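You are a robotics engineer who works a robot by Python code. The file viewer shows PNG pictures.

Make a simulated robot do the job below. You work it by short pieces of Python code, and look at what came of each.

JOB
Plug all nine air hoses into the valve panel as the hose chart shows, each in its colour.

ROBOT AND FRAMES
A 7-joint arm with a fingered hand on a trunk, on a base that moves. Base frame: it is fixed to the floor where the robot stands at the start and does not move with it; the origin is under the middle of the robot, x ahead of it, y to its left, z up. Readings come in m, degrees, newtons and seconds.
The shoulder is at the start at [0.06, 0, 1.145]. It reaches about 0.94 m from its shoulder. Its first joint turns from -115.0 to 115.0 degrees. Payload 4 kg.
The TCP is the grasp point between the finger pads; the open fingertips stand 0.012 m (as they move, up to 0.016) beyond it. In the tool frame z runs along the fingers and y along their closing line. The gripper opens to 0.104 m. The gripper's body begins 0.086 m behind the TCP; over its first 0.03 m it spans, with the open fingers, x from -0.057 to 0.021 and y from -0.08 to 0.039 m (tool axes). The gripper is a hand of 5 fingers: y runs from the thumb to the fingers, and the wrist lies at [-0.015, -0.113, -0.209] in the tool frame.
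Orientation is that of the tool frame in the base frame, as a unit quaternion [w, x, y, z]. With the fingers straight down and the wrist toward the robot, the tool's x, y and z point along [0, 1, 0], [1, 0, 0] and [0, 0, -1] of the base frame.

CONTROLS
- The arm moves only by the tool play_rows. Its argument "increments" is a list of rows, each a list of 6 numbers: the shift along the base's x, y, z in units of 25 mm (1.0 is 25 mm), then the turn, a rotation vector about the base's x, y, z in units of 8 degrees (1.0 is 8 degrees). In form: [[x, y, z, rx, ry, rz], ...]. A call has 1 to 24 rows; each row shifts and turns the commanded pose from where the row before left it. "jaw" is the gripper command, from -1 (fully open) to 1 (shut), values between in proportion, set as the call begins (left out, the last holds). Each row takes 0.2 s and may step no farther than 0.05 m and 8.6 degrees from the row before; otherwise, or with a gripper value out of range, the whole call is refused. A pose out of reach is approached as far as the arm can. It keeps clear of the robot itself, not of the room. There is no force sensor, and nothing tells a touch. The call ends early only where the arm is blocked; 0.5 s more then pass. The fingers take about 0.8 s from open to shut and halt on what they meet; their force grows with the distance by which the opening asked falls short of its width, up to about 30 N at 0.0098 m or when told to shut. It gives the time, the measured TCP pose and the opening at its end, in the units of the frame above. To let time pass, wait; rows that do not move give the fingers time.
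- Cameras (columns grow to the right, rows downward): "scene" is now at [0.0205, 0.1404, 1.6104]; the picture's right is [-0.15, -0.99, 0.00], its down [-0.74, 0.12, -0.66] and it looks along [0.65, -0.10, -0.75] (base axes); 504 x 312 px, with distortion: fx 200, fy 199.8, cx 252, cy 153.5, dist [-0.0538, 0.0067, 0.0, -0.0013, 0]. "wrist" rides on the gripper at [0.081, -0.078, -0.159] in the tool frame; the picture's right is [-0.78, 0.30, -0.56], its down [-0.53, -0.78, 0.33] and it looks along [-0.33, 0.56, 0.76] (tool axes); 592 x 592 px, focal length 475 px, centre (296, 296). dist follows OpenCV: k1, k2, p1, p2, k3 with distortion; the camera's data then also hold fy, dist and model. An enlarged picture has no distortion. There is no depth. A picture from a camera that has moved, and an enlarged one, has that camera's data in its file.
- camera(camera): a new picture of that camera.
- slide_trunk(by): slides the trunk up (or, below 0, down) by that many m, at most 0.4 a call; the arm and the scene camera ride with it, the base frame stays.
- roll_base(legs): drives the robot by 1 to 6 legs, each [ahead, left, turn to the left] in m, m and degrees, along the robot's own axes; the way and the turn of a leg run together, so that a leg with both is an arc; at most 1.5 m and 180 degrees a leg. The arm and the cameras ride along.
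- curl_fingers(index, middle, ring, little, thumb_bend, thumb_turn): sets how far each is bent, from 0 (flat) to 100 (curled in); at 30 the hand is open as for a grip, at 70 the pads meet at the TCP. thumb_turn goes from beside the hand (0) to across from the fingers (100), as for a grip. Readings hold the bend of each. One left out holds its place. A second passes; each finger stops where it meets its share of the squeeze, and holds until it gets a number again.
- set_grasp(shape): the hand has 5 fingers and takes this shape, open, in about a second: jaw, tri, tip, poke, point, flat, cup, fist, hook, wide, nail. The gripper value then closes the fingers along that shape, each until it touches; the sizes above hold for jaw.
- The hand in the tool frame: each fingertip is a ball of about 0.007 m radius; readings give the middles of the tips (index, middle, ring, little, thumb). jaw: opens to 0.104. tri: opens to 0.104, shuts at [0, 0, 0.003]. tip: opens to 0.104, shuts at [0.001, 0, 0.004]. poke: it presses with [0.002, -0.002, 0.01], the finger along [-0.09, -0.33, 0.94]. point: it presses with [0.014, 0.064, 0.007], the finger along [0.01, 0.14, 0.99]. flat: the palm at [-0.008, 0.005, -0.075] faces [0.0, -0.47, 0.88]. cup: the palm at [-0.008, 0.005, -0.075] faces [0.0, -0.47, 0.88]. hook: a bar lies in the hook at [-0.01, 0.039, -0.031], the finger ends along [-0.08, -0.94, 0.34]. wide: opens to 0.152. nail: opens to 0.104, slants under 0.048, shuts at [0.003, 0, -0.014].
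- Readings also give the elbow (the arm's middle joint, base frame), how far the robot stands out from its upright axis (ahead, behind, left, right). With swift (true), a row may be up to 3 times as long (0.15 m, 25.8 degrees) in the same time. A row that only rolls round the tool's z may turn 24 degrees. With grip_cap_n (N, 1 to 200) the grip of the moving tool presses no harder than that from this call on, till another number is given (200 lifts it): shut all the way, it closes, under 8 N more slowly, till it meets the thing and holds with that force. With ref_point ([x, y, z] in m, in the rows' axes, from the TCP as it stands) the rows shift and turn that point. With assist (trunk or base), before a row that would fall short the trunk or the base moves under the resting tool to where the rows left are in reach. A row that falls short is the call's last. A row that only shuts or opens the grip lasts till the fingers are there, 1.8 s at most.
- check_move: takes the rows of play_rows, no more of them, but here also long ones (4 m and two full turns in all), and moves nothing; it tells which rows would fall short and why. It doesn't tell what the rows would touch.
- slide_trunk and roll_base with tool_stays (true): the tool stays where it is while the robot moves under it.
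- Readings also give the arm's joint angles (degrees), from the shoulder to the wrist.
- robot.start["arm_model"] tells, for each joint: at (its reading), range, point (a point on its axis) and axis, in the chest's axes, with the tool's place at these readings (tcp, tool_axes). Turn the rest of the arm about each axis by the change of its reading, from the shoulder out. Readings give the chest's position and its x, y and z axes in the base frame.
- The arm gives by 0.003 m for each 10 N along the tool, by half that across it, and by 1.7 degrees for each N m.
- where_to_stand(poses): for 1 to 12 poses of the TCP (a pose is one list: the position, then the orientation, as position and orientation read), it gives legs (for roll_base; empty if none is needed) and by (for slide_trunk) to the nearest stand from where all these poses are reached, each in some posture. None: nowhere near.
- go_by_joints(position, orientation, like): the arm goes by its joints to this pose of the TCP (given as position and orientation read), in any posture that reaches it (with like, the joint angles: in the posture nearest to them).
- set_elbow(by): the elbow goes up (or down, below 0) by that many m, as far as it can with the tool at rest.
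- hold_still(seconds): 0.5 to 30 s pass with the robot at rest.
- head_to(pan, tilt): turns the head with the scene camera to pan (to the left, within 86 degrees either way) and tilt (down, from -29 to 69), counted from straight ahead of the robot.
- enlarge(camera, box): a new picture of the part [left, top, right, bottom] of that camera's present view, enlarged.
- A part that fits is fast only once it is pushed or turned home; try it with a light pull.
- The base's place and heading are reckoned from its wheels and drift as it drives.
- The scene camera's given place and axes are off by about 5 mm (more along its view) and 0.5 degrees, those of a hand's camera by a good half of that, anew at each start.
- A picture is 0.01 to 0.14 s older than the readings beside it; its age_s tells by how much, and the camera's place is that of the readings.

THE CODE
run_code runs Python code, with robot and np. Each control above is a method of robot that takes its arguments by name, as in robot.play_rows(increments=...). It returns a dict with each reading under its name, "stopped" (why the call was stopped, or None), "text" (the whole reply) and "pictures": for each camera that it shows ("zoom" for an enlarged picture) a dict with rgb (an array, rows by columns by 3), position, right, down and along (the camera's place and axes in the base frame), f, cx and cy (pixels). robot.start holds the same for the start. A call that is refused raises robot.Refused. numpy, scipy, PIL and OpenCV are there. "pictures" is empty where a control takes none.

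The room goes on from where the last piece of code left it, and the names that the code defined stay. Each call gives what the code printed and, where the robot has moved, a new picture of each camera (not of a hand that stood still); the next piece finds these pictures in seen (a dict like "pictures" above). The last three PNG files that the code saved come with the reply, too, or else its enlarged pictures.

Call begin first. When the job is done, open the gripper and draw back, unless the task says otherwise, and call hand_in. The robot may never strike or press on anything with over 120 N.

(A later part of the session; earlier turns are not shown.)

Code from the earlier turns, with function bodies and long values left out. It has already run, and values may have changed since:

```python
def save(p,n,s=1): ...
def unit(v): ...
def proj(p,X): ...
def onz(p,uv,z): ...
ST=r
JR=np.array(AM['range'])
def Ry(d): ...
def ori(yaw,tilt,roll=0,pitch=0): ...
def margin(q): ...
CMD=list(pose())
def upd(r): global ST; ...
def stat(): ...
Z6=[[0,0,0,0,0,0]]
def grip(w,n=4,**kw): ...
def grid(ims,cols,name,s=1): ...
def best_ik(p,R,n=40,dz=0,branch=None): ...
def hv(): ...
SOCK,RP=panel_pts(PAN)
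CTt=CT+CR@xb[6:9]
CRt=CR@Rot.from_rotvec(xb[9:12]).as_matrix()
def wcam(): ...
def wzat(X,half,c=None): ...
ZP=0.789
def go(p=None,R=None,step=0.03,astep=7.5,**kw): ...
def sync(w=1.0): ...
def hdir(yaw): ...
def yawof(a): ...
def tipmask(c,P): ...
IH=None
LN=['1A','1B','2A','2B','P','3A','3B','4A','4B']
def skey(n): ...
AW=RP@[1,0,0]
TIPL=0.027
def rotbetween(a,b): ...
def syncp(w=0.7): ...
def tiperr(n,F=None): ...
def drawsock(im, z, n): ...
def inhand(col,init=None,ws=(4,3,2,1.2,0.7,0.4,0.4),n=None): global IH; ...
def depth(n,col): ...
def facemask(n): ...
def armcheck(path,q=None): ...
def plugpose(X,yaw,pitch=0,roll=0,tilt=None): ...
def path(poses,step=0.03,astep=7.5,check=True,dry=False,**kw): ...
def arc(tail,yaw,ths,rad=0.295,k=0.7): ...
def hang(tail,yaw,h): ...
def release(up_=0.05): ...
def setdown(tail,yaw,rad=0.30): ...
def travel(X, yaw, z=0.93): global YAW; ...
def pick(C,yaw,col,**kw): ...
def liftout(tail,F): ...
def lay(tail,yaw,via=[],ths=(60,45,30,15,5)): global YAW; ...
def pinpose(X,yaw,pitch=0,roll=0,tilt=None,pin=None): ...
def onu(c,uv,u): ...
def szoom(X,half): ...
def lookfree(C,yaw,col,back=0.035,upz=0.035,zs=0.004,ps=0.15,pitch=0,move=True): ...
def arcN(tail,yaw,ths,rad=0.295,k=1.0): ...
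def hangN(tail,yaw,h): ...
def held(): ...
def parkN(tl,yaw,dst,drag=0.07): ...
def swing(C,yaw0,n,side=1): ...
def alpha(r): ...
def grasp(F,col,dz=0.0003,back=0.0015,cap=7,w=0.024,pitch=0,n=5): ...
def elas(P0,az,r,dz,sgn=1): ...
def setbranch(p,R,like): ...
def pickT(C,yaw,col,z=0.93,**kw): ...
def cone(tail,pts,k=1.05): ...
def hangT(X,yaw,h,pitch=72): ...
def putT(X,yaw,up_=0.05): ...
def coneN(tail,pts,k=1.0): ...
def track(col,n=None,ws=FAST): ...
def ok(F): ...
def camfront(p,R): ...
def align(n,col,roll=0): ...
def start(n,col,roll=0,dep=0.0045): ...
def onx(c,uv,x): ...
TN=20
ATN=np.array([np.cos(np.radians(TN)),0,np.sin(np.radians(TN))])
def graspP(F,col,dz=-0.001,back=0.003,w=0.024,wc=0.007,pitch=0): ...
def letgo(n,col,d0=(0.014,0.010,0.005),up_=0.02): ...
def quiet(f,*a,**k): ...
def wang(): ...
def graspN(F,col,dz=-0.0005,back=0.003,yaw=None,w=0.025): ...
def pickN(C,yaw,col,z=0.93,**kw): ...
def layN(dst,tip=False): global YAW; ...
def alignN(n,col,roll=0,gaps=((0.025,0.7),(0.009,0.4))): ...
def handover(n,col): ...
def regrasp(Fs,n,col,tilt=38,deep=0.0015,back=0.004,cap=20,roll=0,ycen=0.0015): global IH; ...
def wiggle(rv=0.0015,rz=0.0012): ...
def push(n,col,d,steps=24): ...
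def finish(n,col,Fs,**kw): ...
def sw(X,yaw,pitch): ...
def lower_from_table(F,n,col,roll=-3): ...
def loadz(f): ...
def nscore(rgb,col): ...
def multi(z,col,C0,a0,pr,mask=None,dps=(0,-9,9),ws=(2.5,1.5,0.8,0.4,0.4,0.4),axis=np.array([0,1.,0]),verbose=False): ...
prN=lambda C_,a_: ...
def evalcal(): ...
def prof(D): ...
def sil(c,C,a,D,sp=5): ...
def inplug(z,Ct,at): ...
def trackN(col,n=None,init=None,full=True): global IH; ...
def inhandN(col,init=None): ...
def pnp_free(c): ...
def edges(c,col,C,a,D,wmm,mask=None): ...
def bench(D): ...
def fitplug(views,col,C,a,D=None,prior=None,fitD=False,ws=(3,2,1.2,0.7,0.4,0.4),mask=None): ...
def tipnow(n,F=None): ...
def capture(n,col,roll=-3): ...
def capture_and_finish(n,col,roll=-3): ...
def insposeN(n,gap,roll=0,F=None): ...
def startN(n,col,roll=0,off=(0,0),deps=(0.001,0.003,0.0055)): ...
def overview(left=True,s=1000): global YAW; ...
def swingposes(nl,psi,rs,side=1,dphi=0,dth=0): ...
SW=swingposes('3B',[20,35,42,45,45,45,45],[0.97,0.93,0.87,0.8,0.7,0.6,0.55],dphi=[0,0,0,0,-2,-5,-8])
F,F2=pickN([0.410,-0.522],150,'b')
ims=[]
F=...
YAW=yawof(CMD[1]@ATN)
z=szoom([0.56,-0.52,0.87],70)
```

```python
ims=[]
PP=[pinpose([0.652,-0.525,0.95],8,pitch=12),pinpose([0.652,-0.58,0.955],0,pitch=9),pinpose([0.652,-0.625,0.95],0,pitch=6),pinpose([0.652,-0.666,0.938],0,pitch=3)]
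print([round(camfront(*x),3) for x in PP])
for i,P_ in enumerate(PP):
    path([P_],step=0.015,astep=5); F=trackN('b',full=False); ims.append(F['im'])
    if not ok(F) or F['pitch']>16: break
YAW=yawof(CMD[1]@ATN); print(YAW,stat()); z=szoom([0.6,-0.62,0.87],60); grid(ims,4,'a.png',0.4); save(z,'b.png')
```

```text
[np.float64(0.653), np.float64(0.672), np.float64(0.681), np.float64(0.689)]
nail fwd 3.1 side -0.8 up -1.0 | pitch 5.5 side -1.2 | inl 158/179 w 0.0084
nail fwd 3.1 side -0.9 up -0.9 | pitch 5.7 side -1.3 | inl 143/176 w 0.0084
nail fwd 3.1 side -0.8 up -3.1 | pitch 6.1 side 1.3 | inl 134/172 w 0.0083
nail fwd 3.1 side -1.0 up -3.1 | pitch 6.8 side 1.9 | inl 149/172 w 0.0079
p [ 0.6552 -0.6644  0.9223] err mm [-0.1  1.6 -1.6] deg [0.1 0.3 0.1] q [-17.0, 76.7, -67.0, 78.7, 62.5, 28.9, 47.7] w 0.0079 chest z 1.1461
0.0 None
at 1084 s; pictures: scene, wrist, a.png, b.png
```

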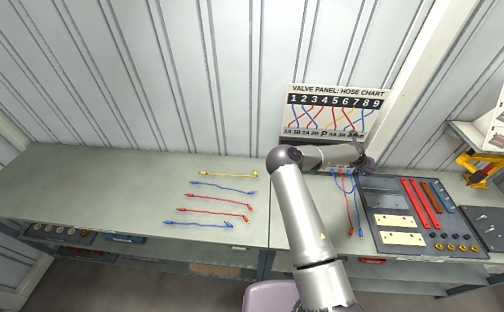

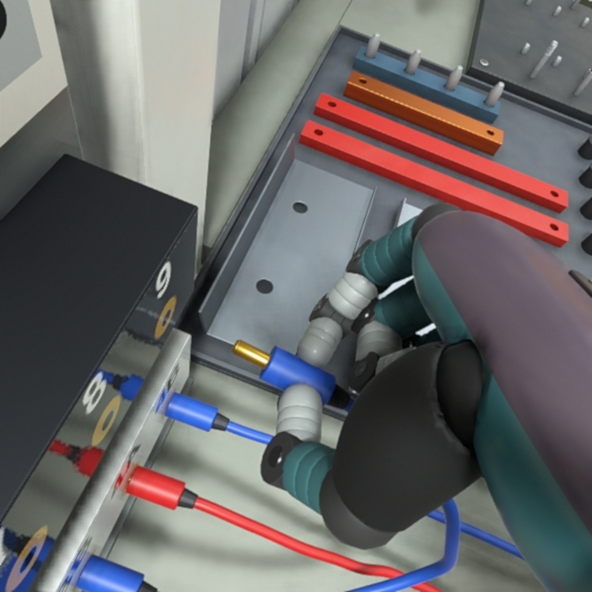

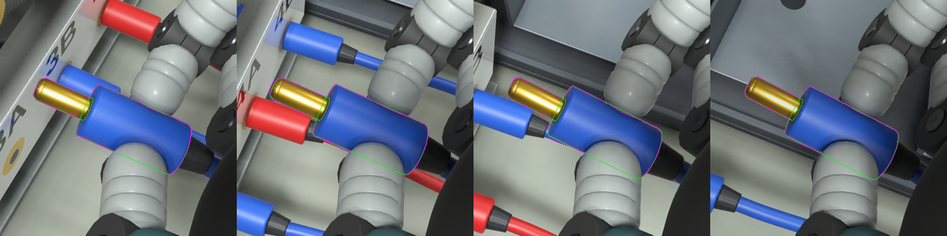

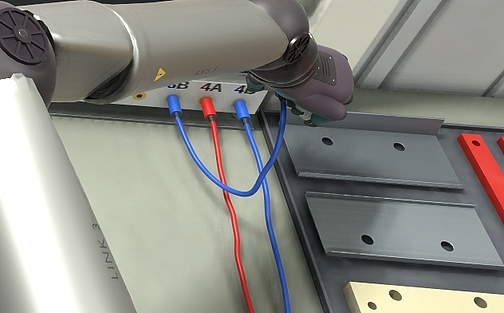

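```python
p,R=insposeN('9',0.025,roll=4); print(camfront(p,R), camfront(*insposeN('9',-0.005,roll=4)))
go(p,R,step=0.008,astep=4); c,k,d=syncp(0.7); print(k,d); F=trackN('b'); tiperr('9')
save(drawsock(F['im'],F['views'][0],'9'),'a.png'); print(stat())
```

```text
0.6931655392934412 0.7231653870599547
0 [0. 0. 0. 0. 0. 0.]
nail fwd 3.2 side -0.9 up -3.1 | pitch 8.7 side 0.7 | inl 153/170 w 0.0079
  tip rel socket u -25.7 v 0.9 z 0.9 | yaw 1.0 pitch 9.9
p [ 0.6563 -0.6642  0.9215] err mm [ 0.   1.1 -0.7] deg [-0.1 -0.  -0. ] q [-13.8, 74.5, -64.4, 76.7, 62.6, 31.4, 43.4] w 0.0079 chest z 1.146
None
at 1085 s; pictures: scene, wrist, a.png
```

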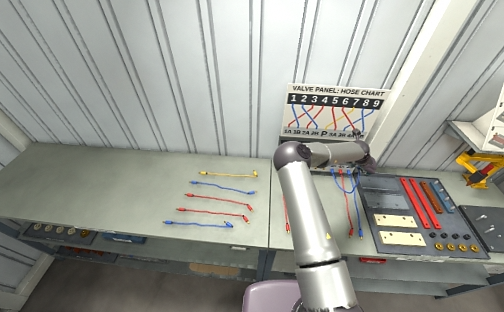

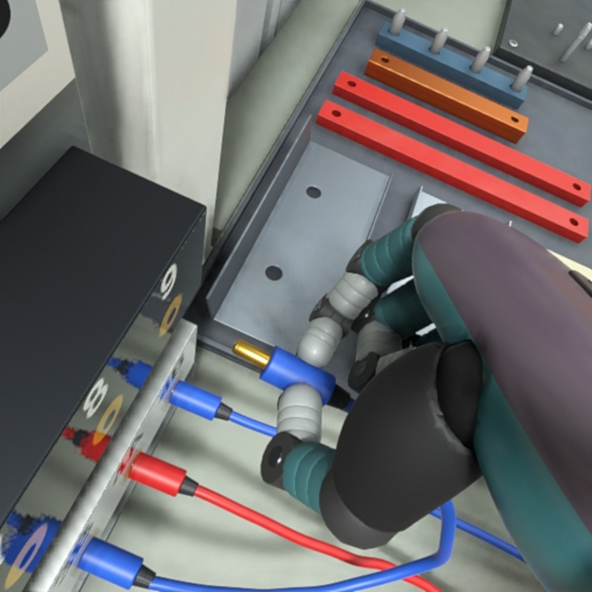

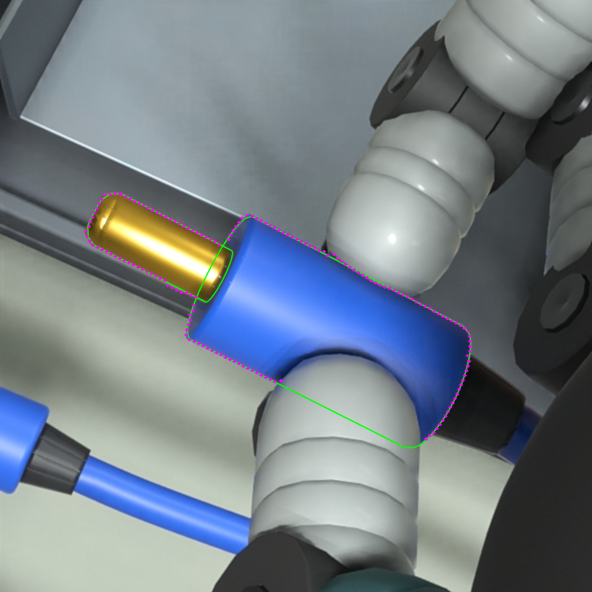

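```python
c=sync(0.5)
z=wzat(SOCK[skey('9')]+[0,0.02,0],110,c); z['position']=CMD[0]+CMD[1]@CTt; z['right'],z['down'],z['along']=(CMD[1]@CRt).T
im=z['rgb'].copy()
for n in ['7','8','9']: im=drawsock(im,z,n) if False else im
t=np.linspace(0,2*np.pi,40)
for n in ['7','8','9']:
    for rr in (0.003,0.0075):
        uv=proj(z,[SOCK[skey(n)]+RP@[0,rr*np.cos(a),rr*np.sin(a)] for a in t])
        for x,y in uv:
            if 0<=x<592 and 0<=y<592: im[int(y),int(x)]=[255,0,255]
save(im,'a.png',1.6)
```

```text
at 1085 s; pictures: a.png
```

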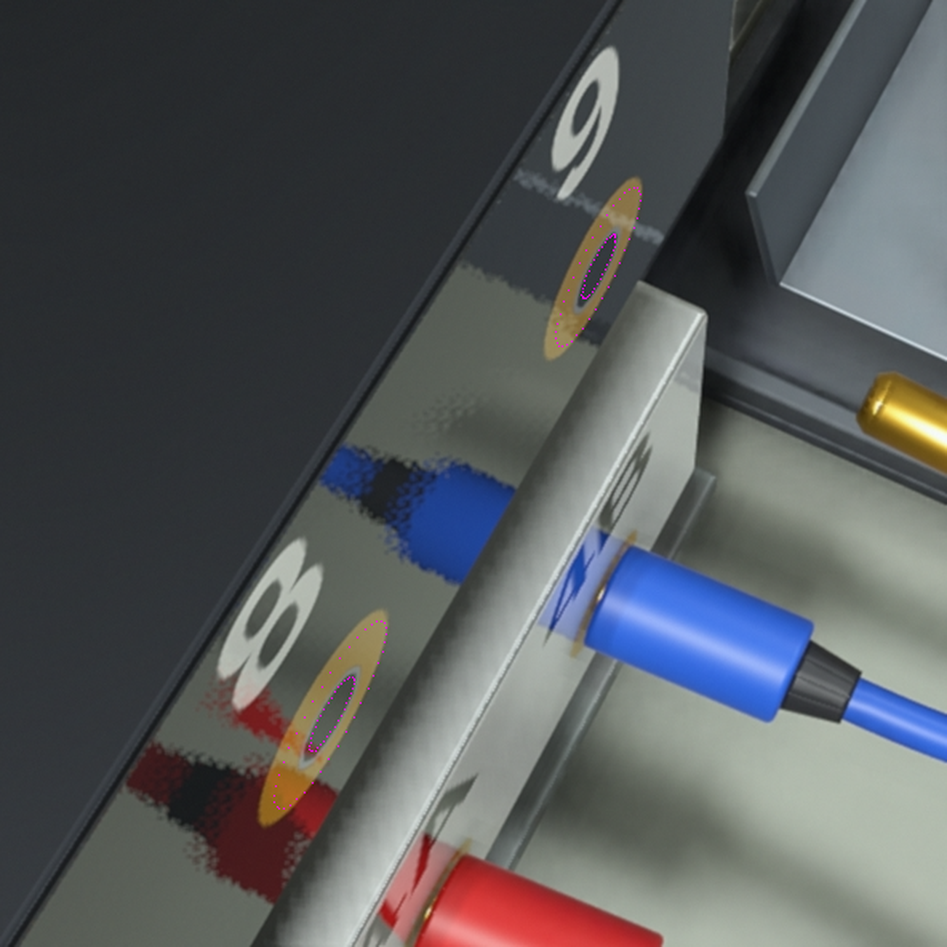

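```python
TWU=18
def insposeN(n,gap,roll=0,F=None):
    F=F or IH; teff=TN-F['pitch']; tw=max(19 if n in LN else TWU,min(23,teff+8)); nose=max(0,tw-teff)
    aw=RP@Ry(-nose)@[1,0,0]; R0=RP@ori(0,teff,roll,pitch=nose); R=rotbetween(R0@F['a'],aw)@R0
    tip=SOCK[skey(n)]-AW*gap
    return tip-R@(F['C']+F['a']*TIPL),R
print(camfront(*insposeN('9',-0.0055,roll=4)))
for gap in (0.010,0.003,0.003):
    p,R=insposeN('9',gap,4); go(p,R,step=0.006,astep=4); c,k,d=syncp(0.4); F=trackN('b'); e=tiperr('9')
    if not ok(F): break
save(drawsock(F['im'],F['views'][0],'9'),'a.png'); print(stat())
```

```text
0.7306703795658068
nail fwd 3.1 side -0.8 up -3.1 | pitch 8.3 side 1.7 | inl 154/167 w 0.0079
  tip rel socket u -10.6 v -0.6 z -0.8 | yaw -0.9 pitch 7.5
nail fwd 3.2 side -1.0 up -2.8 | pitch 7.0 side 2.4 | inl 146/163 w 0.0079
  tip rel socket u -2.8 v -0.3 z -0.4 | yaw -0.7 pitch 6.6
nail fwd 3.1 side -1.1 up -3.1 | pitch 7.4 side 1.4 | inl 151/171 w 0.0079
  tip rel socket u -3.0 v 0.7 z -0.3 | yaw 1.0 pitch 8.4
p [ 0.6793 -0.6661  0.9212] err mm [ 0.4 -0.4 -0.6] deg [-0. -0.  0.] q [-12.2, 76.6, -65.5, 70.8, 60.7, 34.2, 47.2] w 0.0079 chest z 1.146
None
at 1089 s; pictures: scene, wrist, a.png
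```

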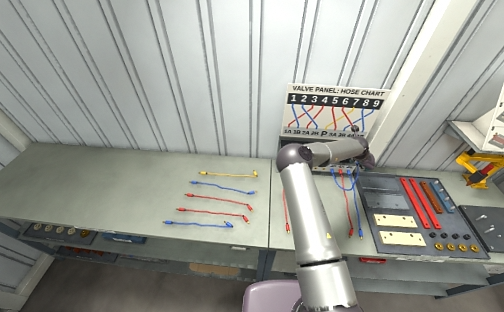

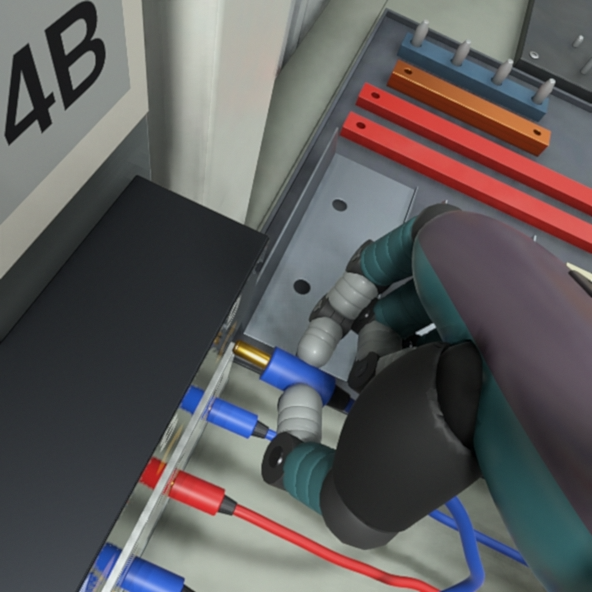

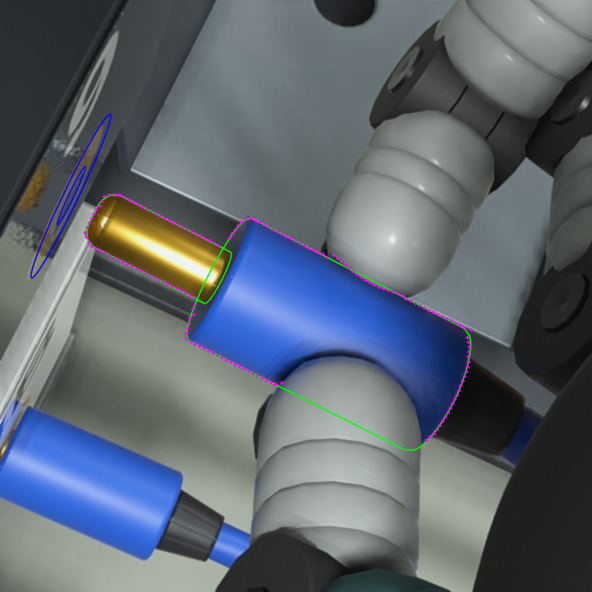

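```python
d,im=startN('9','b',roll=4,deps=(0.001,0.003,0.0055)); print(d); save(im,'a.png')
```

```text
nail fwd 3.0 side -1.0 up -3.2 | pitch 3.6 side 2.8 | inl 89/125 w 0.0079
  cmd 1.0 depth [ 1.1  0.3 -1.2] lag [0.2 0.8 0.6]
nail fwd 2.9 side -1.0 up -3.0 | pitch 2.8 side 1.9 | inl 95/125 w 0.0079
  cmd 3.0 depth [ 2.9  0.9 -1.1] lag [0.  1.1 0.8]
nail fwd 2.3 side -1.2 up -2.8 | pitch 6.4 side 1.3 | inl 88/114 w 0.0079
  cmd 5.5 depth [ 3.8  0.4 -0.3] lag [-0.9  0.3 -0.4]
3.8030422171874143
at 1091 s; pictures: scene, wrist, a.png
```

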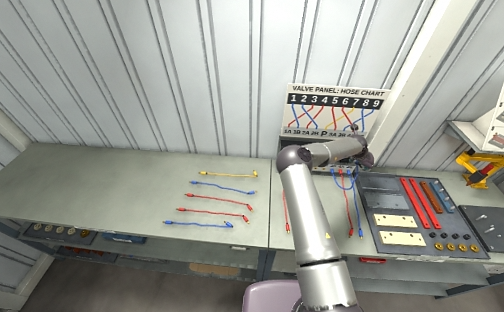

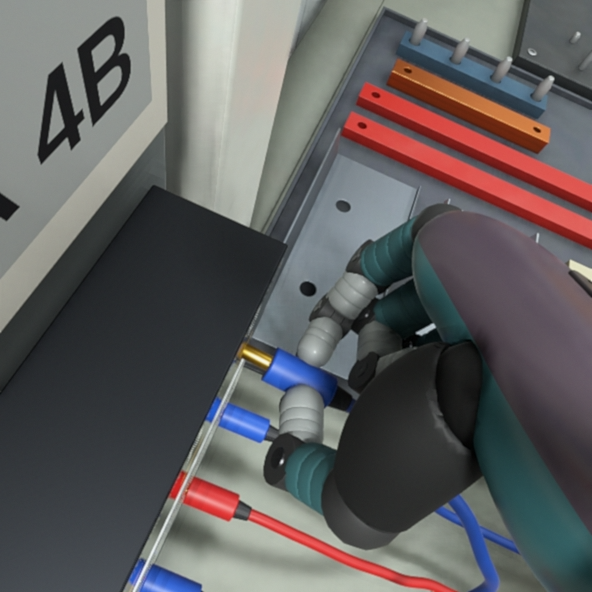

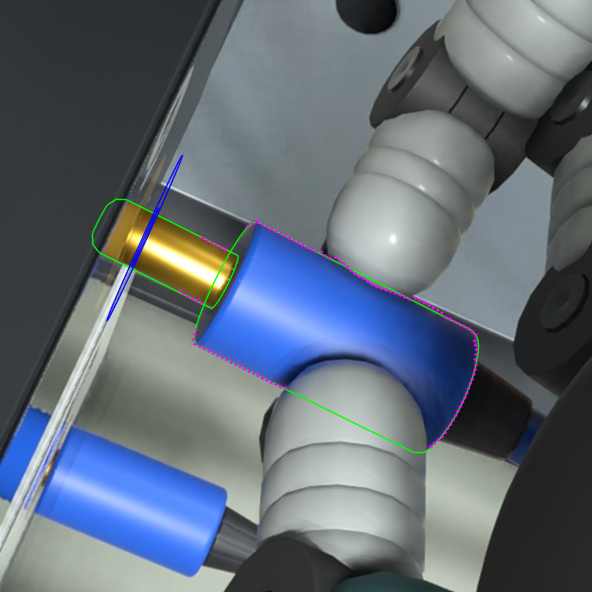

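```python
def npush(n,col,steps=4,lim=0.738):
    im=None
    for k in range(steps):
        if k%2==0: wiggle(0.001,0.0008)
        if camfront(CMD[0]+AW*0.0012,CMD[1])>lim: print('camera limit'); break
        go(CMD[0]+AW*0.0012); F=trackN(col,n,full=False); e,lag=tipnow(n); print('  depth',e.round(1),'lag',lag.round(1))
        im=drawsock(F['im'],F['views'][0],n)
        if not held() or F['fwd']<0.3 or F['up']<-4: break
    return im
im=npush('9','b',3); save(im,'a.png')
```

```text
nail fwd 1.8 side -1.8 up -3.9 | pitch 11.1 side 2.1 | inl 106/121 w 0.0080
  depth [3.9 0.6 1. ] lag [-1.1  0.4 -0.1]
nail fwd 1.1 side -1.8 up -3.4 | pitch 9.6 side 1.8 | inl 98/122 w 0.0081
  depth [4.3 1.3 0.7] lag [-1.3  0.9 -0.1]
nail fwd -0.6 side -1.7 up -3.6 | pitch 11.2 side 0.6 | inl 101/125 w 0.0081
  depth [4.2 1.5 0.6] lag [-0.7  0.7 -0.7]
at 1097 s; pictures: scene, wrist, a.png
```

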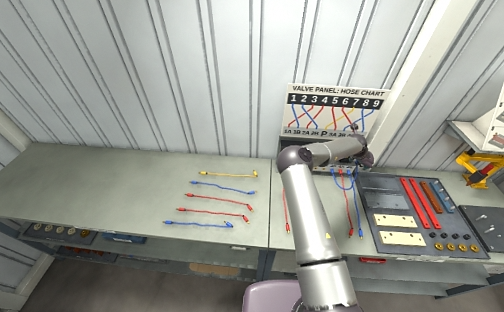

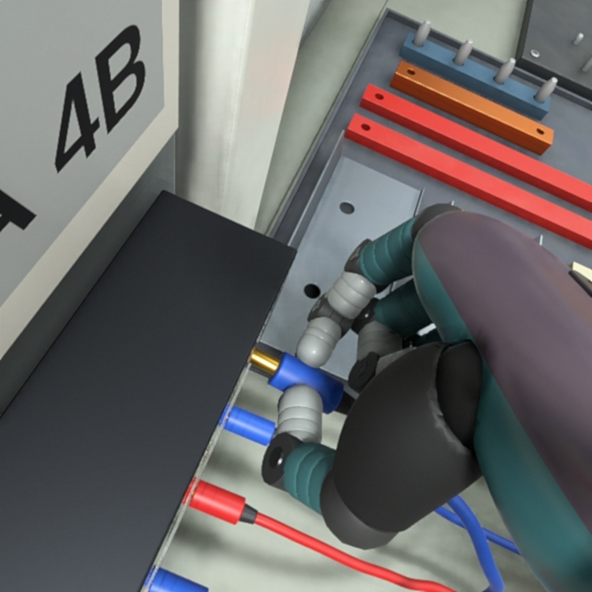

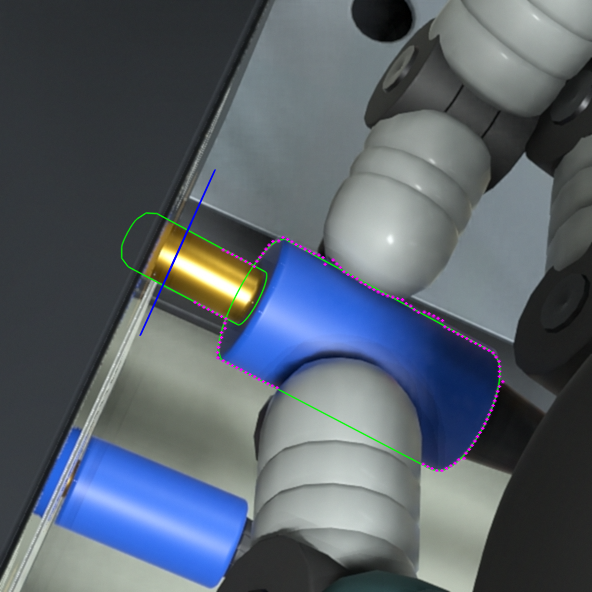

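```python
Fs=handover('9','b'); save(Fs['im'],'a.png',0.8); print(stat())
```

```text
Traceback (most recent call last):
  File "code117", line 2, in <module>
    Fs=handover('9','b'); save(Fs['im'],'a.png',0.8); print(stat())
  File "code81", line 9, in handover
    return seated(n,col,[0.004,0.008])
  File "code34", line 14, in seated
    F=best; e=RP.T@(F['C']+F['a']*TIPL-S)*1000; a=RP.T@F['a']
                    ~^^^^^
TypeError: 'NoneType' object is not subscriptable
at 1106 s; pictures: scene, wrist, 1545_zoom.png
```

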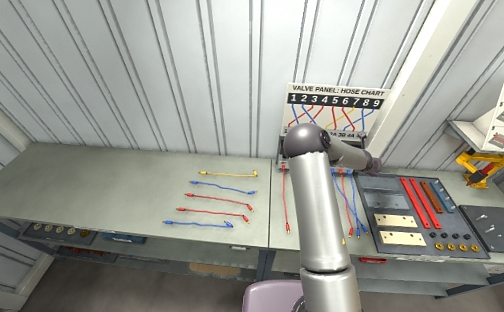

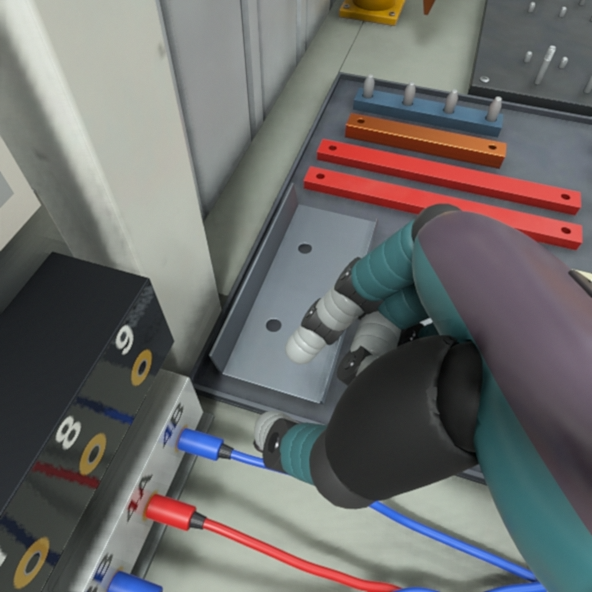

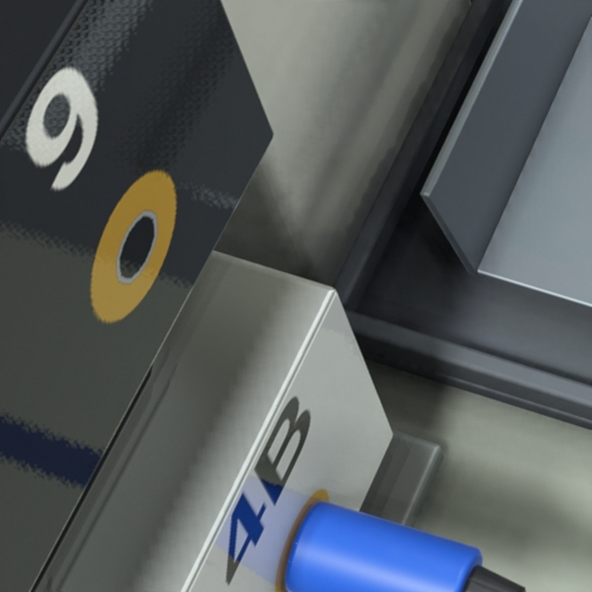

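```python
go(CMD[0]+[-0.06,0,0.06]); YAW=0
z=overview(left=False); save(z,'b.png',1.6); print(stat())
```

```text
p [ 0.5002 -0.7227  1.0522] err mm [ 0.7  0.3 -1.4] deg [ 0.  0. -0.] q [69.3, 34.0, 22.7, 98.0, -121.1, -24.8, 133.3] w 0.0218 chest z 1.1441
None
at 1114 s; pictures: scene, wrist, a.png, b.png
```

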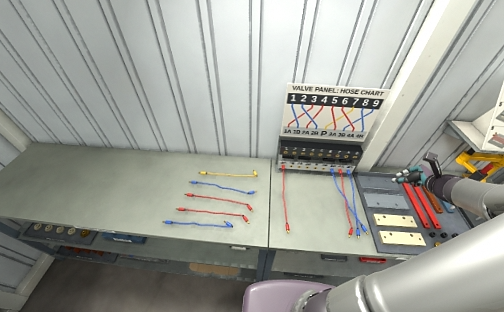

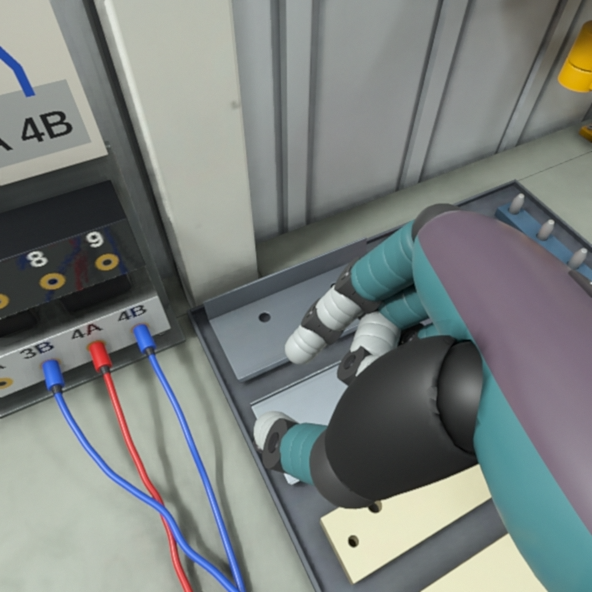

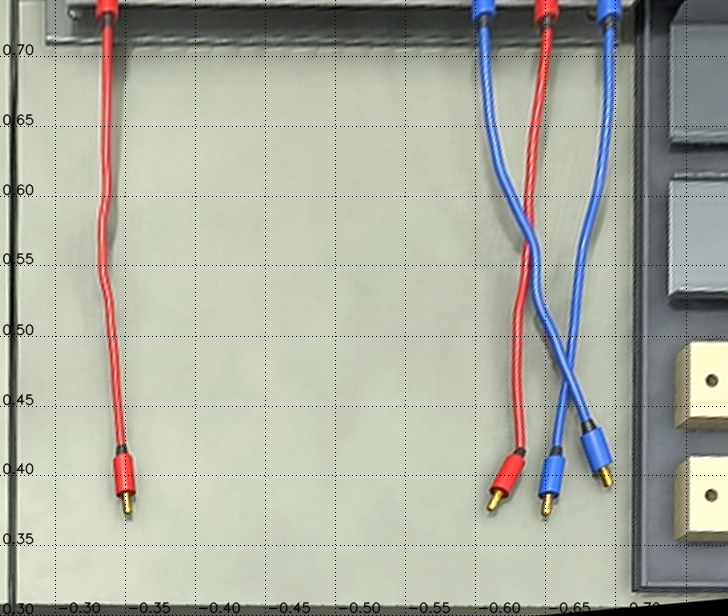

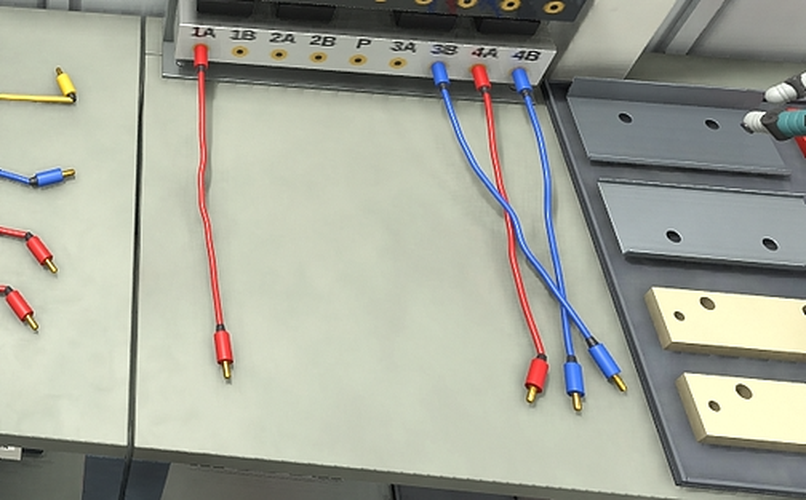

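```python
C=np.array([0.417,-0.69,ZP]); yw=198
p,R=plugpose(C-hdir(yw)*0.035+[0,0,0.14],yw)
for q in best_ik(p,R)[:6]: print(q.round(0),round(margin(q)))
p2,R2=pinpose(C,yw)
for q in best_ik(p2,R2)[:6]: print(q.round(0),round(margin(q)))
armcheck([plugpose([0.47,-0.7,1.0],y) for y in (45,90,135,170,198)]+[(p,R),(p2,R2)])
```

```text
[  40.   84.    2.   44.    4.   93. -142.] 22
[  45.   85.   17.   44.  -10.   94. -136.] 21
[  29.   86.  -26.   44.   30.   96. -152.] 19
[  29.   86.  -26.   44.   30.   96. -152.] 19
[  27.   87.  -32.   44. -144.  -98.   26.] 17
[  26.   88.  -36.   44. -141.  -99.   25.] 16
[ 0.469 -0.702  1.003] [  79.   38.   33.  106. -110.  -18.  114.] 0.0
[ 0.471 -0.703  1.003] [  69.   52.   22.   75. -144.  -62.  118.] 0.0
[ 0.472 -0.701  1.003] [  56.   71.   23.   37. -163. -104.  105.] 0.0
[ 0.473 -0.699  1.003] [  40.   91.    9.    2. -164. -115.   83.] 0.1307
[ 0.472 -0.698  1.003] [  34.   90.  -14.    2. -164. -115.   52.] 0.1613
[ 0.452 -0.677  0.932] [  28.   80.  -17.   29. -164. -115.   46.] 0.0406
[ 0.415 -0.691  0.775] [  34.   85.  -14.   44. -162.  -94.   33.] 0.0
at 1114 s; pictures: none, as the robot has not moved
```

```python
travel(np.array([0.46,-0.70,0]),110,z=0.98); print(stat())
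travel(np.array([0.455,-0.705,0]),150,z=0.90); print(stat())
go(*plugpose([0.452,-0.705,0.85],150))
c=sync(); z=wzat([0.41,-0.675,0.79],130,c); save(z,'a.png',1.5); zA=z; print(stat())
```

```text
p [ 0.4616 -0.7023  0.9819] err mm [-0.2 -0.3 -1. ] deg [-0.   0.1 -0. ] q [60.0, 59.7, 11.8, 61.6, -144.4, -81.0, 106.7] w 0.0218 chest z 1.146
None
p [ 0.4575 -0.7039  0.9026] err mm [-0.1  1.5 -0.3] deg [ 0.  -0.2  0.2] q [45.2, 83.4, -5.0, 25.6, -146.8, -111.9, 84.8] w 0.0218 chest z 1.1391
None
p [ 0.4559 -0.7063  0.8515] err mm [ 0.3  0.3 -0.6] deg [-0. -0.  0.] q [45.3, 90.1, -6.2, 20.6, -145.9, -110.6, 83.8] w 0.0218 chest z 1.1392
None
at 1119 s; pictures: scene, wrist, a.png
```

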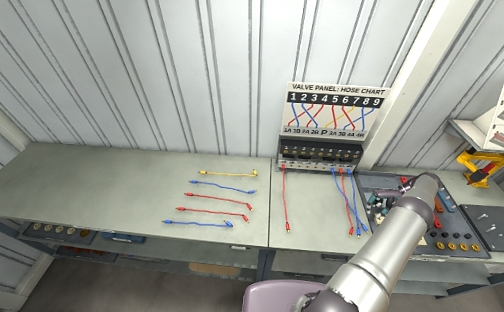

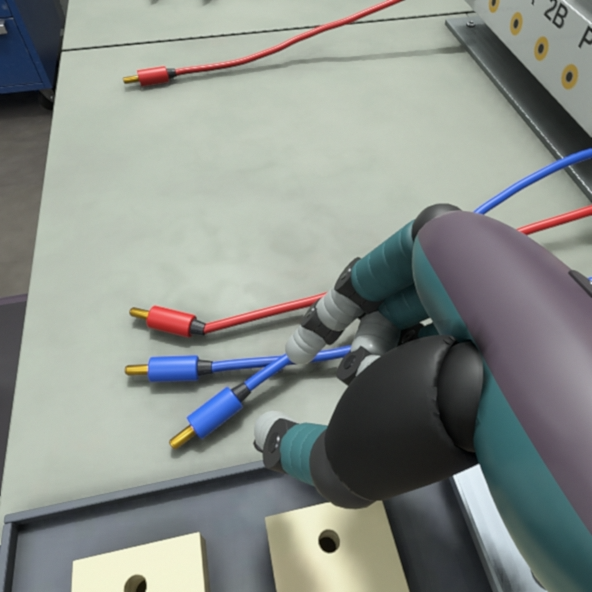

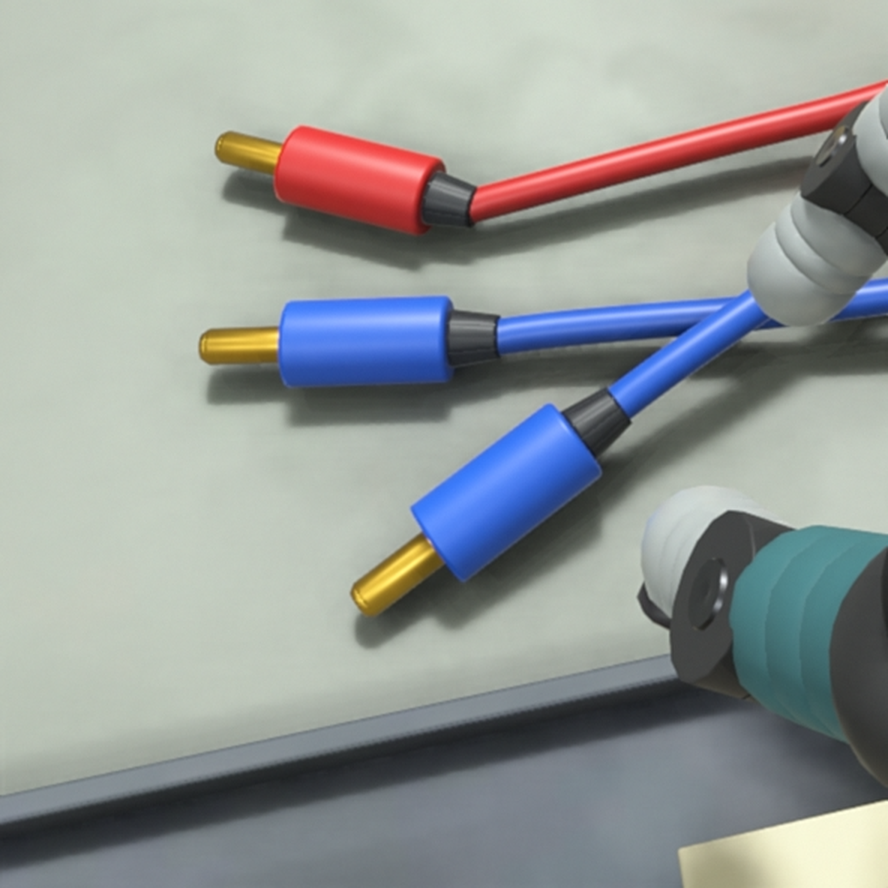

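```python
F3=lookfree([0.415,-0.685,ZP],200,'b',zs=0.0007,move=False)
F4b=lookfree([0.403,-0.652,ZP],172,'b',zs=0.0007,move=False)
F4a=lookfree([0.403,-0.625,ZP],152,'r',zs=0.0007,move=False)
for zz in (0.782,0.788,0.794,0.80):
    print(zz,[onz(zA,np.array(uv)/1.5,zz).round(4) for uv in [(0,797),(670,655),(0,827)]])
c1=wcam(); 
go(*plugpose([0.452,-0.62,0.86],150)); c=sync(); z=wzat([0.40,-0.70,0.79],130,c); save(z,'a.png',1.5); zB=z
```

```text
plug [ 0.4191 -0.6844  0.7896] yaw 205.5 pitch -7.9 inl 172 173 med 0.012
plug [ 0.4002 -0.6541  0.7889] yaw 170.0 pitch 0.0 inl 138 140 med 0.021
plug [ 0.401  -0.6226  0.7889] yaw 152.2 pitch 0.1 inl 122 124 med 0.023
0.782 [array([ 0.3426, -0.7114,  0.782 ]), array([ 0.4388, -0.712 ,  0.782 ]), array([ 0.3428, -0.7155,  0.782 ])]
0.788 [array([ 0.3449, -0.7132,  0.788 ]), array([ 0.4387, -0.7138,  0.788 ]), array([ 0.3452, -0.7172,  0.788 ])]
0.794 [array([ 0.3472, -0.715 ,  0.794 ]), array([ 0.4387, -0.7156,  0.794 ]), array([ 0.3475, -0.7189,  0.794 ])]
0.8 [array([ 0.3496, -0.7169,  0.8   ]), array([ 0.4387, -0.7174,  0.8   ]), array([ 0.3498, -0.7207,  0.8   ])]
at 1120 s; pictures: scene, wrist, a.png
```

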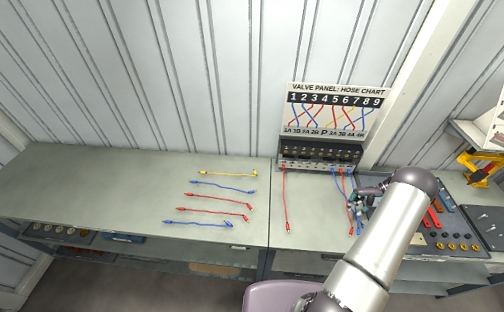

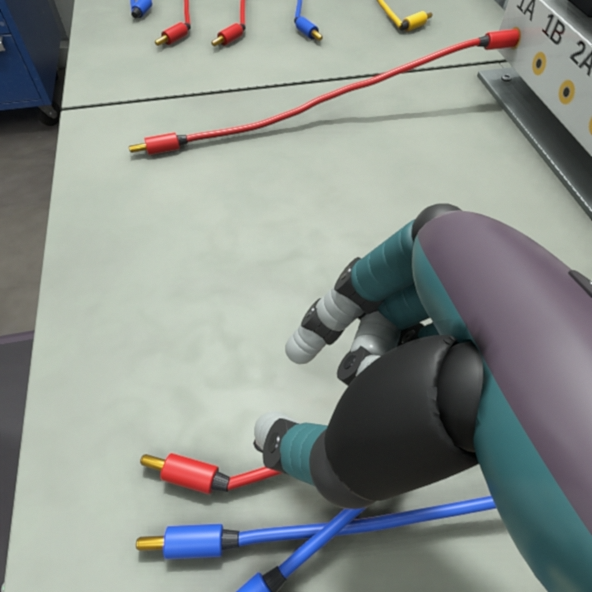

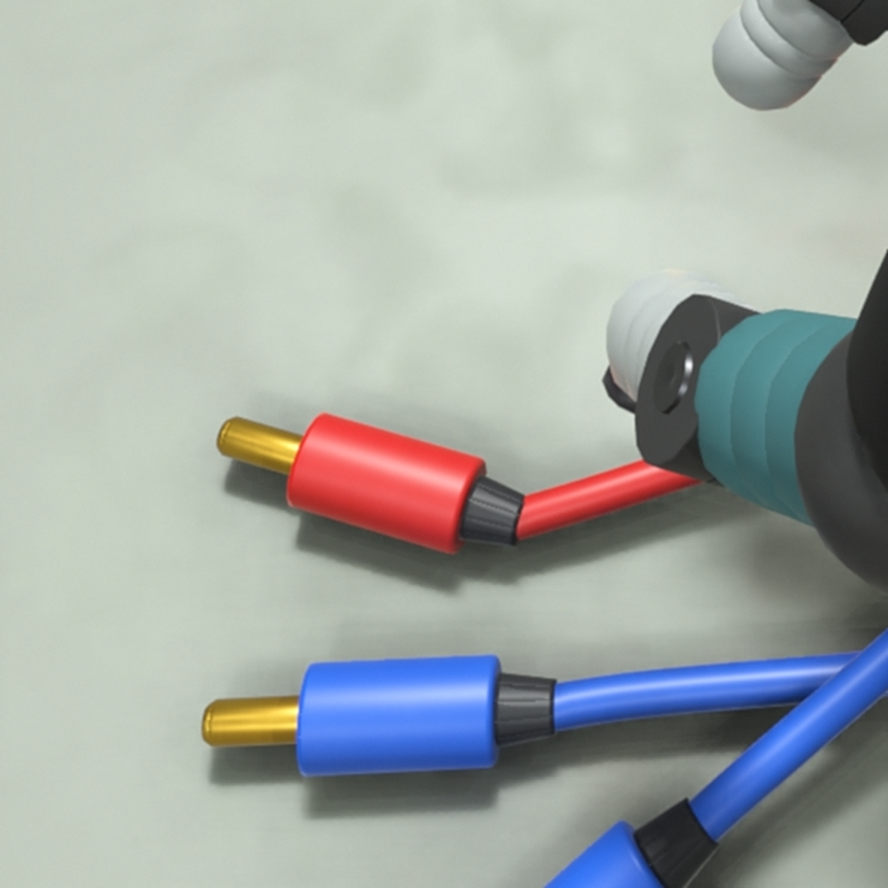

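```python
travel(np.array([0.47,-0.62,0]),90,z=0.97); print(stat())
setbranch(*plugpose([0.47,-0.62,0.97],45),[50,45,25,105,-60,-30,50]); YAW=45; print(stat())
travel(np.array([0.44,-0.655,0]),20,z=0.90); print(stat())
c=sync(); zA=wzat([0.50,-0.65,0.80],150,c)
go(*plugpose([0.44,-0.74,0.90],20)); c=sync(); zB=wzat([0.50,-0.65,0.80],150,c)
grid([zA['rgb'],zB['rgb']],2,'a.png',1.0)
```

```text
p [ 0.4722 -0.622   0.9736] err mm [1.2 0.6 0.7] deg [ 0.2  0.3 -0.4] q [43.3, 45.0, -9.9, 91.5, -113.9, -65.1, 99.8] w 0.0218 chest z 1.138
None
p [ 0.4683 -0.621   0.9728] err mm [ 0.3  0.5 -0.6] deg [-0.  0.  0.] q [69.2, 34.5, 27.2, 118.5, -65.2, -18.5, 75.3] w 0.0218 chest z 1.1404
None
p [ 0.4398 -0.6577  0.9032] err mm [ 1.9 -0.9  0.3] deg [-0.  -0.1  0.4] q [47.1, 41.0, 3.5, 124.4, -13.8, -34.4, 50.9] w 0.0218 chest z 1.1405
None
at 1128 s; pictures: scene, wrist, a.png
```

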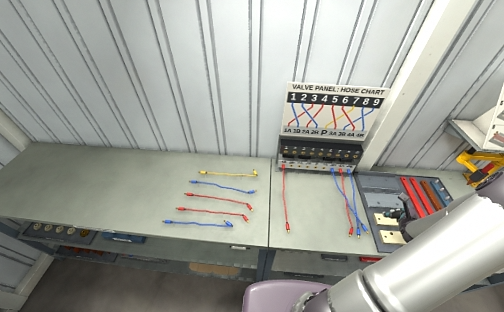

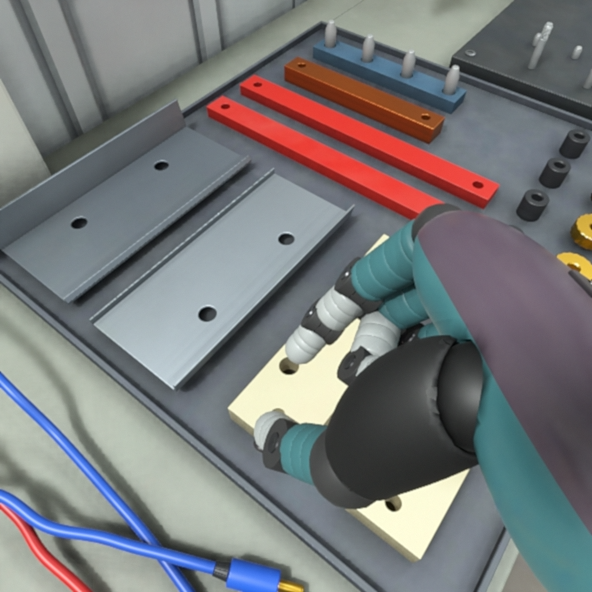

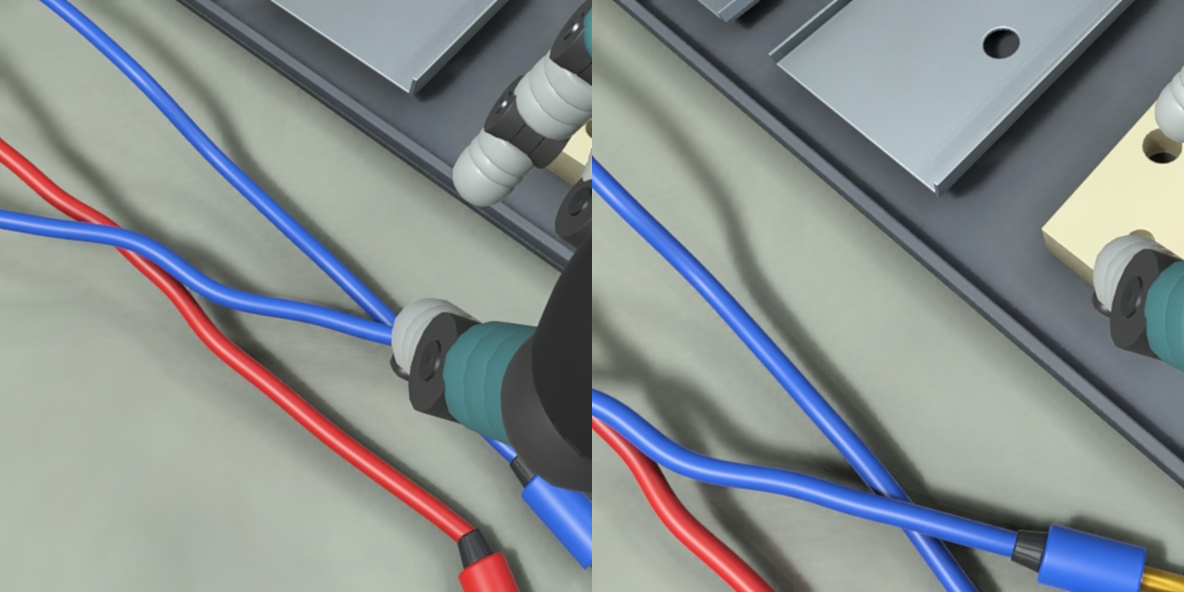

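```python
def raydir(c,uv):
    X=onz(c,np.array(uv,float),0.7); return unit(X-c['position'])
def tri_curve(zA,PA,zB,PB):
    PB=np.array(PB,float); dense=np.concatenate([np.linspace(PB[i],PB[i+1],60) for i in range(len(PB)-1)]); out=[]
    for uv in PA:
        Xs=np.array([onz(zA,np.array(uv,float),zz) for zz in np.arange(0.78,0.87,0.0005)])
        q=proj(zB,Xs); d=np.linalg.norm(q[:,None]-dense[None],axis=2).min(1); out.append(np.r_[Xs[d.argmin()],d.min()])
    return np.array(out)
print(tri_curve(zA,[(150,250),(200,285),(230,298),(300,312),(345,323),(385,334)],zB,[(0,402),(30,415),(60,440),(100,465),(190,483),(300,510),(420,543)]).round(4))
print(tri_curve(zA,[(200,142),(260,201),(320,257),(370,301)],zB,[(0,170),(100,273),(200,386),(280,475),(370,590)]).round(4))
print(tri_curve(zA,[(180,296),(220,345),(260,375)],zB,[(0,422),(45,455),(90,520),(170,590)]).round(4))
```

```text
[[ 0.5439 -0.6315  0.8065  0.1051]
 [ 0.5264 -0.6342  0.7995  0.2036]
 [ 0.515  -0.6367  0.8015  0.1633]
 [ 0.4952 -0.6469  0.8005  0.3402]
 [ 0.4824 -0.6532  0.799   0.3361]
 [ 0.4712 -0.6587  0.7965  0.6466]]
[[ 0.5636 -0.6692  0.8025  0.8628]
 [ 0.5341 -0.6673  0.797   0.0608]
 [ 0.5054 -0.6656  0.7945  0.297 ]
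 [ 0.4827 -0.6645  0.794   1.0015]]
[[ 0.5304 -0.6283  0.796   0.3124]
 [ 0.5106 -0.6256  0.792   0.1738]
 [ 0.4945 -0.6267  0.791   0.7656]]
at 1128 s; pictures: none, as the robot has not moved
```

```python
G=np.array([0.502,-0.6435,0.8007]); yw=25
grip(0.016,n=3,grip_cap_n=200)
go(*plugpose(G+[0,0,0.06],yw,tilt=25)); sync(); go(*plugpose(G+[0,0,0.015],yw,tilt=25),step=0.015); sync(0.5)
go(*plugpose(G+[0,0,-0.003],yw,tilt=25),step=0.006); YAW=yw
z0=wzat(G,100)
r=upd(robot.play_rows(increments=Z6*5,jaw=1,grip_cap_n=8)); print(ST['grip_width'])
z1=wzat(G,100)
go(CMD[0]+[0.002,0,0.02],step=0.008); z2=wzat(G+[0,0,0.02],100); print(ST['grip_width'])
grid([z0['rgb'],z1['rgb'],z2['rgb']],3,'a.png',0.6)
```

```text
0.0
0.0
at 1137 s; pictures: scene, wrist, a.png
```

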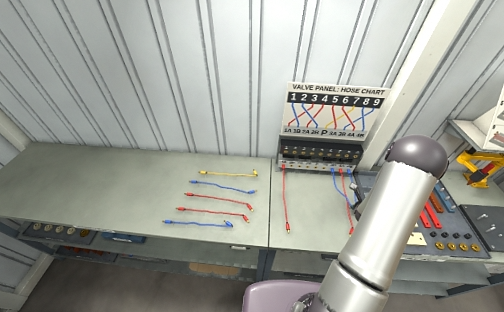

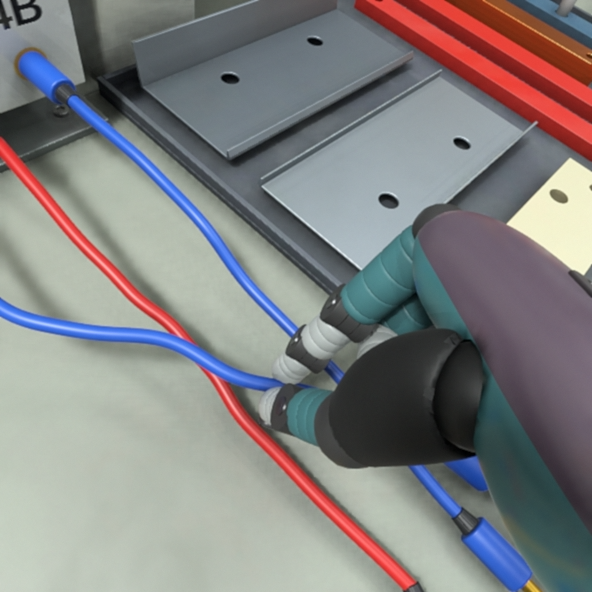

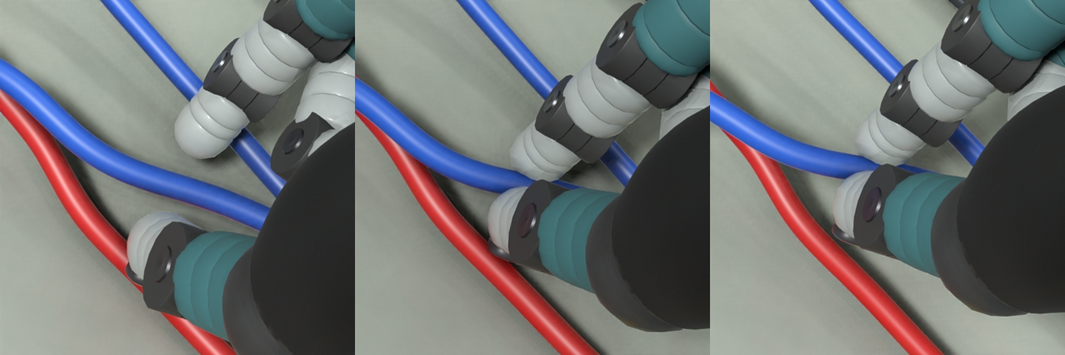

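```python
path([plugpose([0.503,-0.641,0.85],24,tilt=25,pitch=-3),plugpose([0.505,-0.63,0.885],18,tilt=25,pitch=-12)],step=0.015)
z1=szoom([0.48,-0.63,0.83],60); w1=wcam()
path([plugpose([0.499,-0.58,0.885],0,tilt=25,pitch=-12),plugpose([0.506,-0.53,0.88],-18,tilt=25,pitch=-10)],step=0.015); YAW=-18
z2=szoom([0.48,-0.6,0.83],60)
grid([z1['rgb'],z2['rgb']],2,'a.png',1.0); print(stat())
```

```text
p [ 0.505  -0.5301  0.8816] err mm [ 0.6  0.4 -2. ] deg [ 0.2  0.2 -0.1] q [-43.3, 73.8, -66.2, 104.3, 41.4, 35.4, 83.5] w 0.0 chest z 1.1408
None
at 1144 s; pictures: scene, wrist, a.png
```

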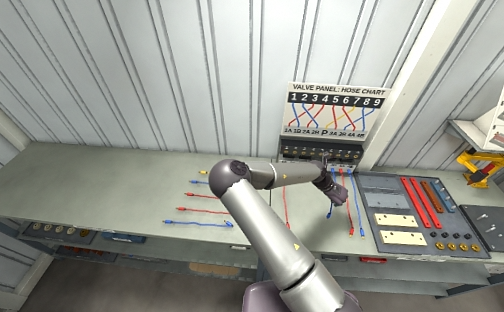

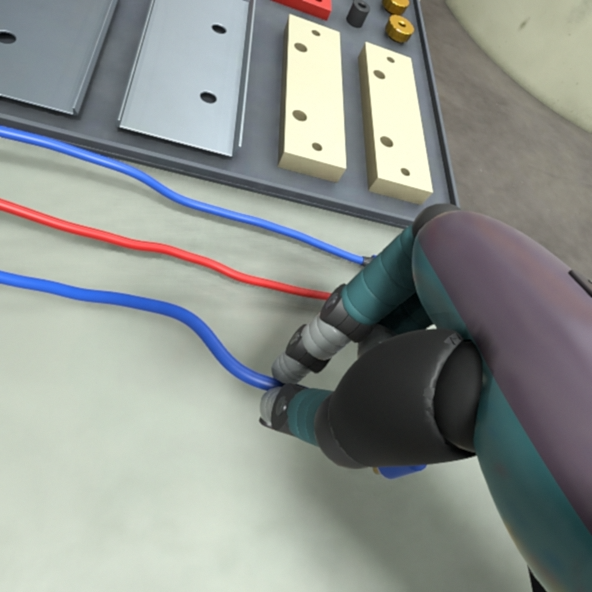

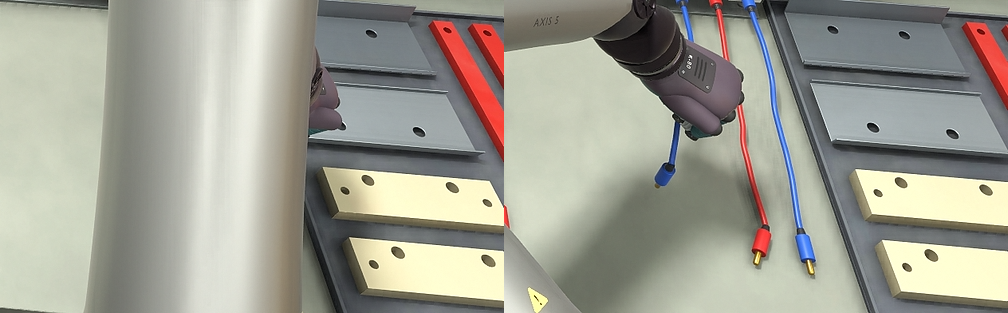

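```python
path([plugpose([0.508,-0.522,0.83],-22,tilt=25,pitch=-5),plugpose([0.51,-0.52,0.801],-22,tilt=25,pitch=0)],step=0.012); YAW=-22
grip(0.022,n=3,grip_cap_n=200); go(CMD[0]+[0,0,0.02],step=0.01); go(CMD[0]+[0,0,0.1])
z=overview(left=False); print(stat())
```

```text
p [ 0.4999 -0.7211  1.051 ] err mm [ 0.   0.7 -1.4] deg [-0.   0.1 -0.1] q [66.0, 33.3, 18.4, 98.1, -117.1, -26.2, 130.9] w 0.0233 chest z 1.1447
None
at 1159 s; pictures: scene, wrist, a.png
```

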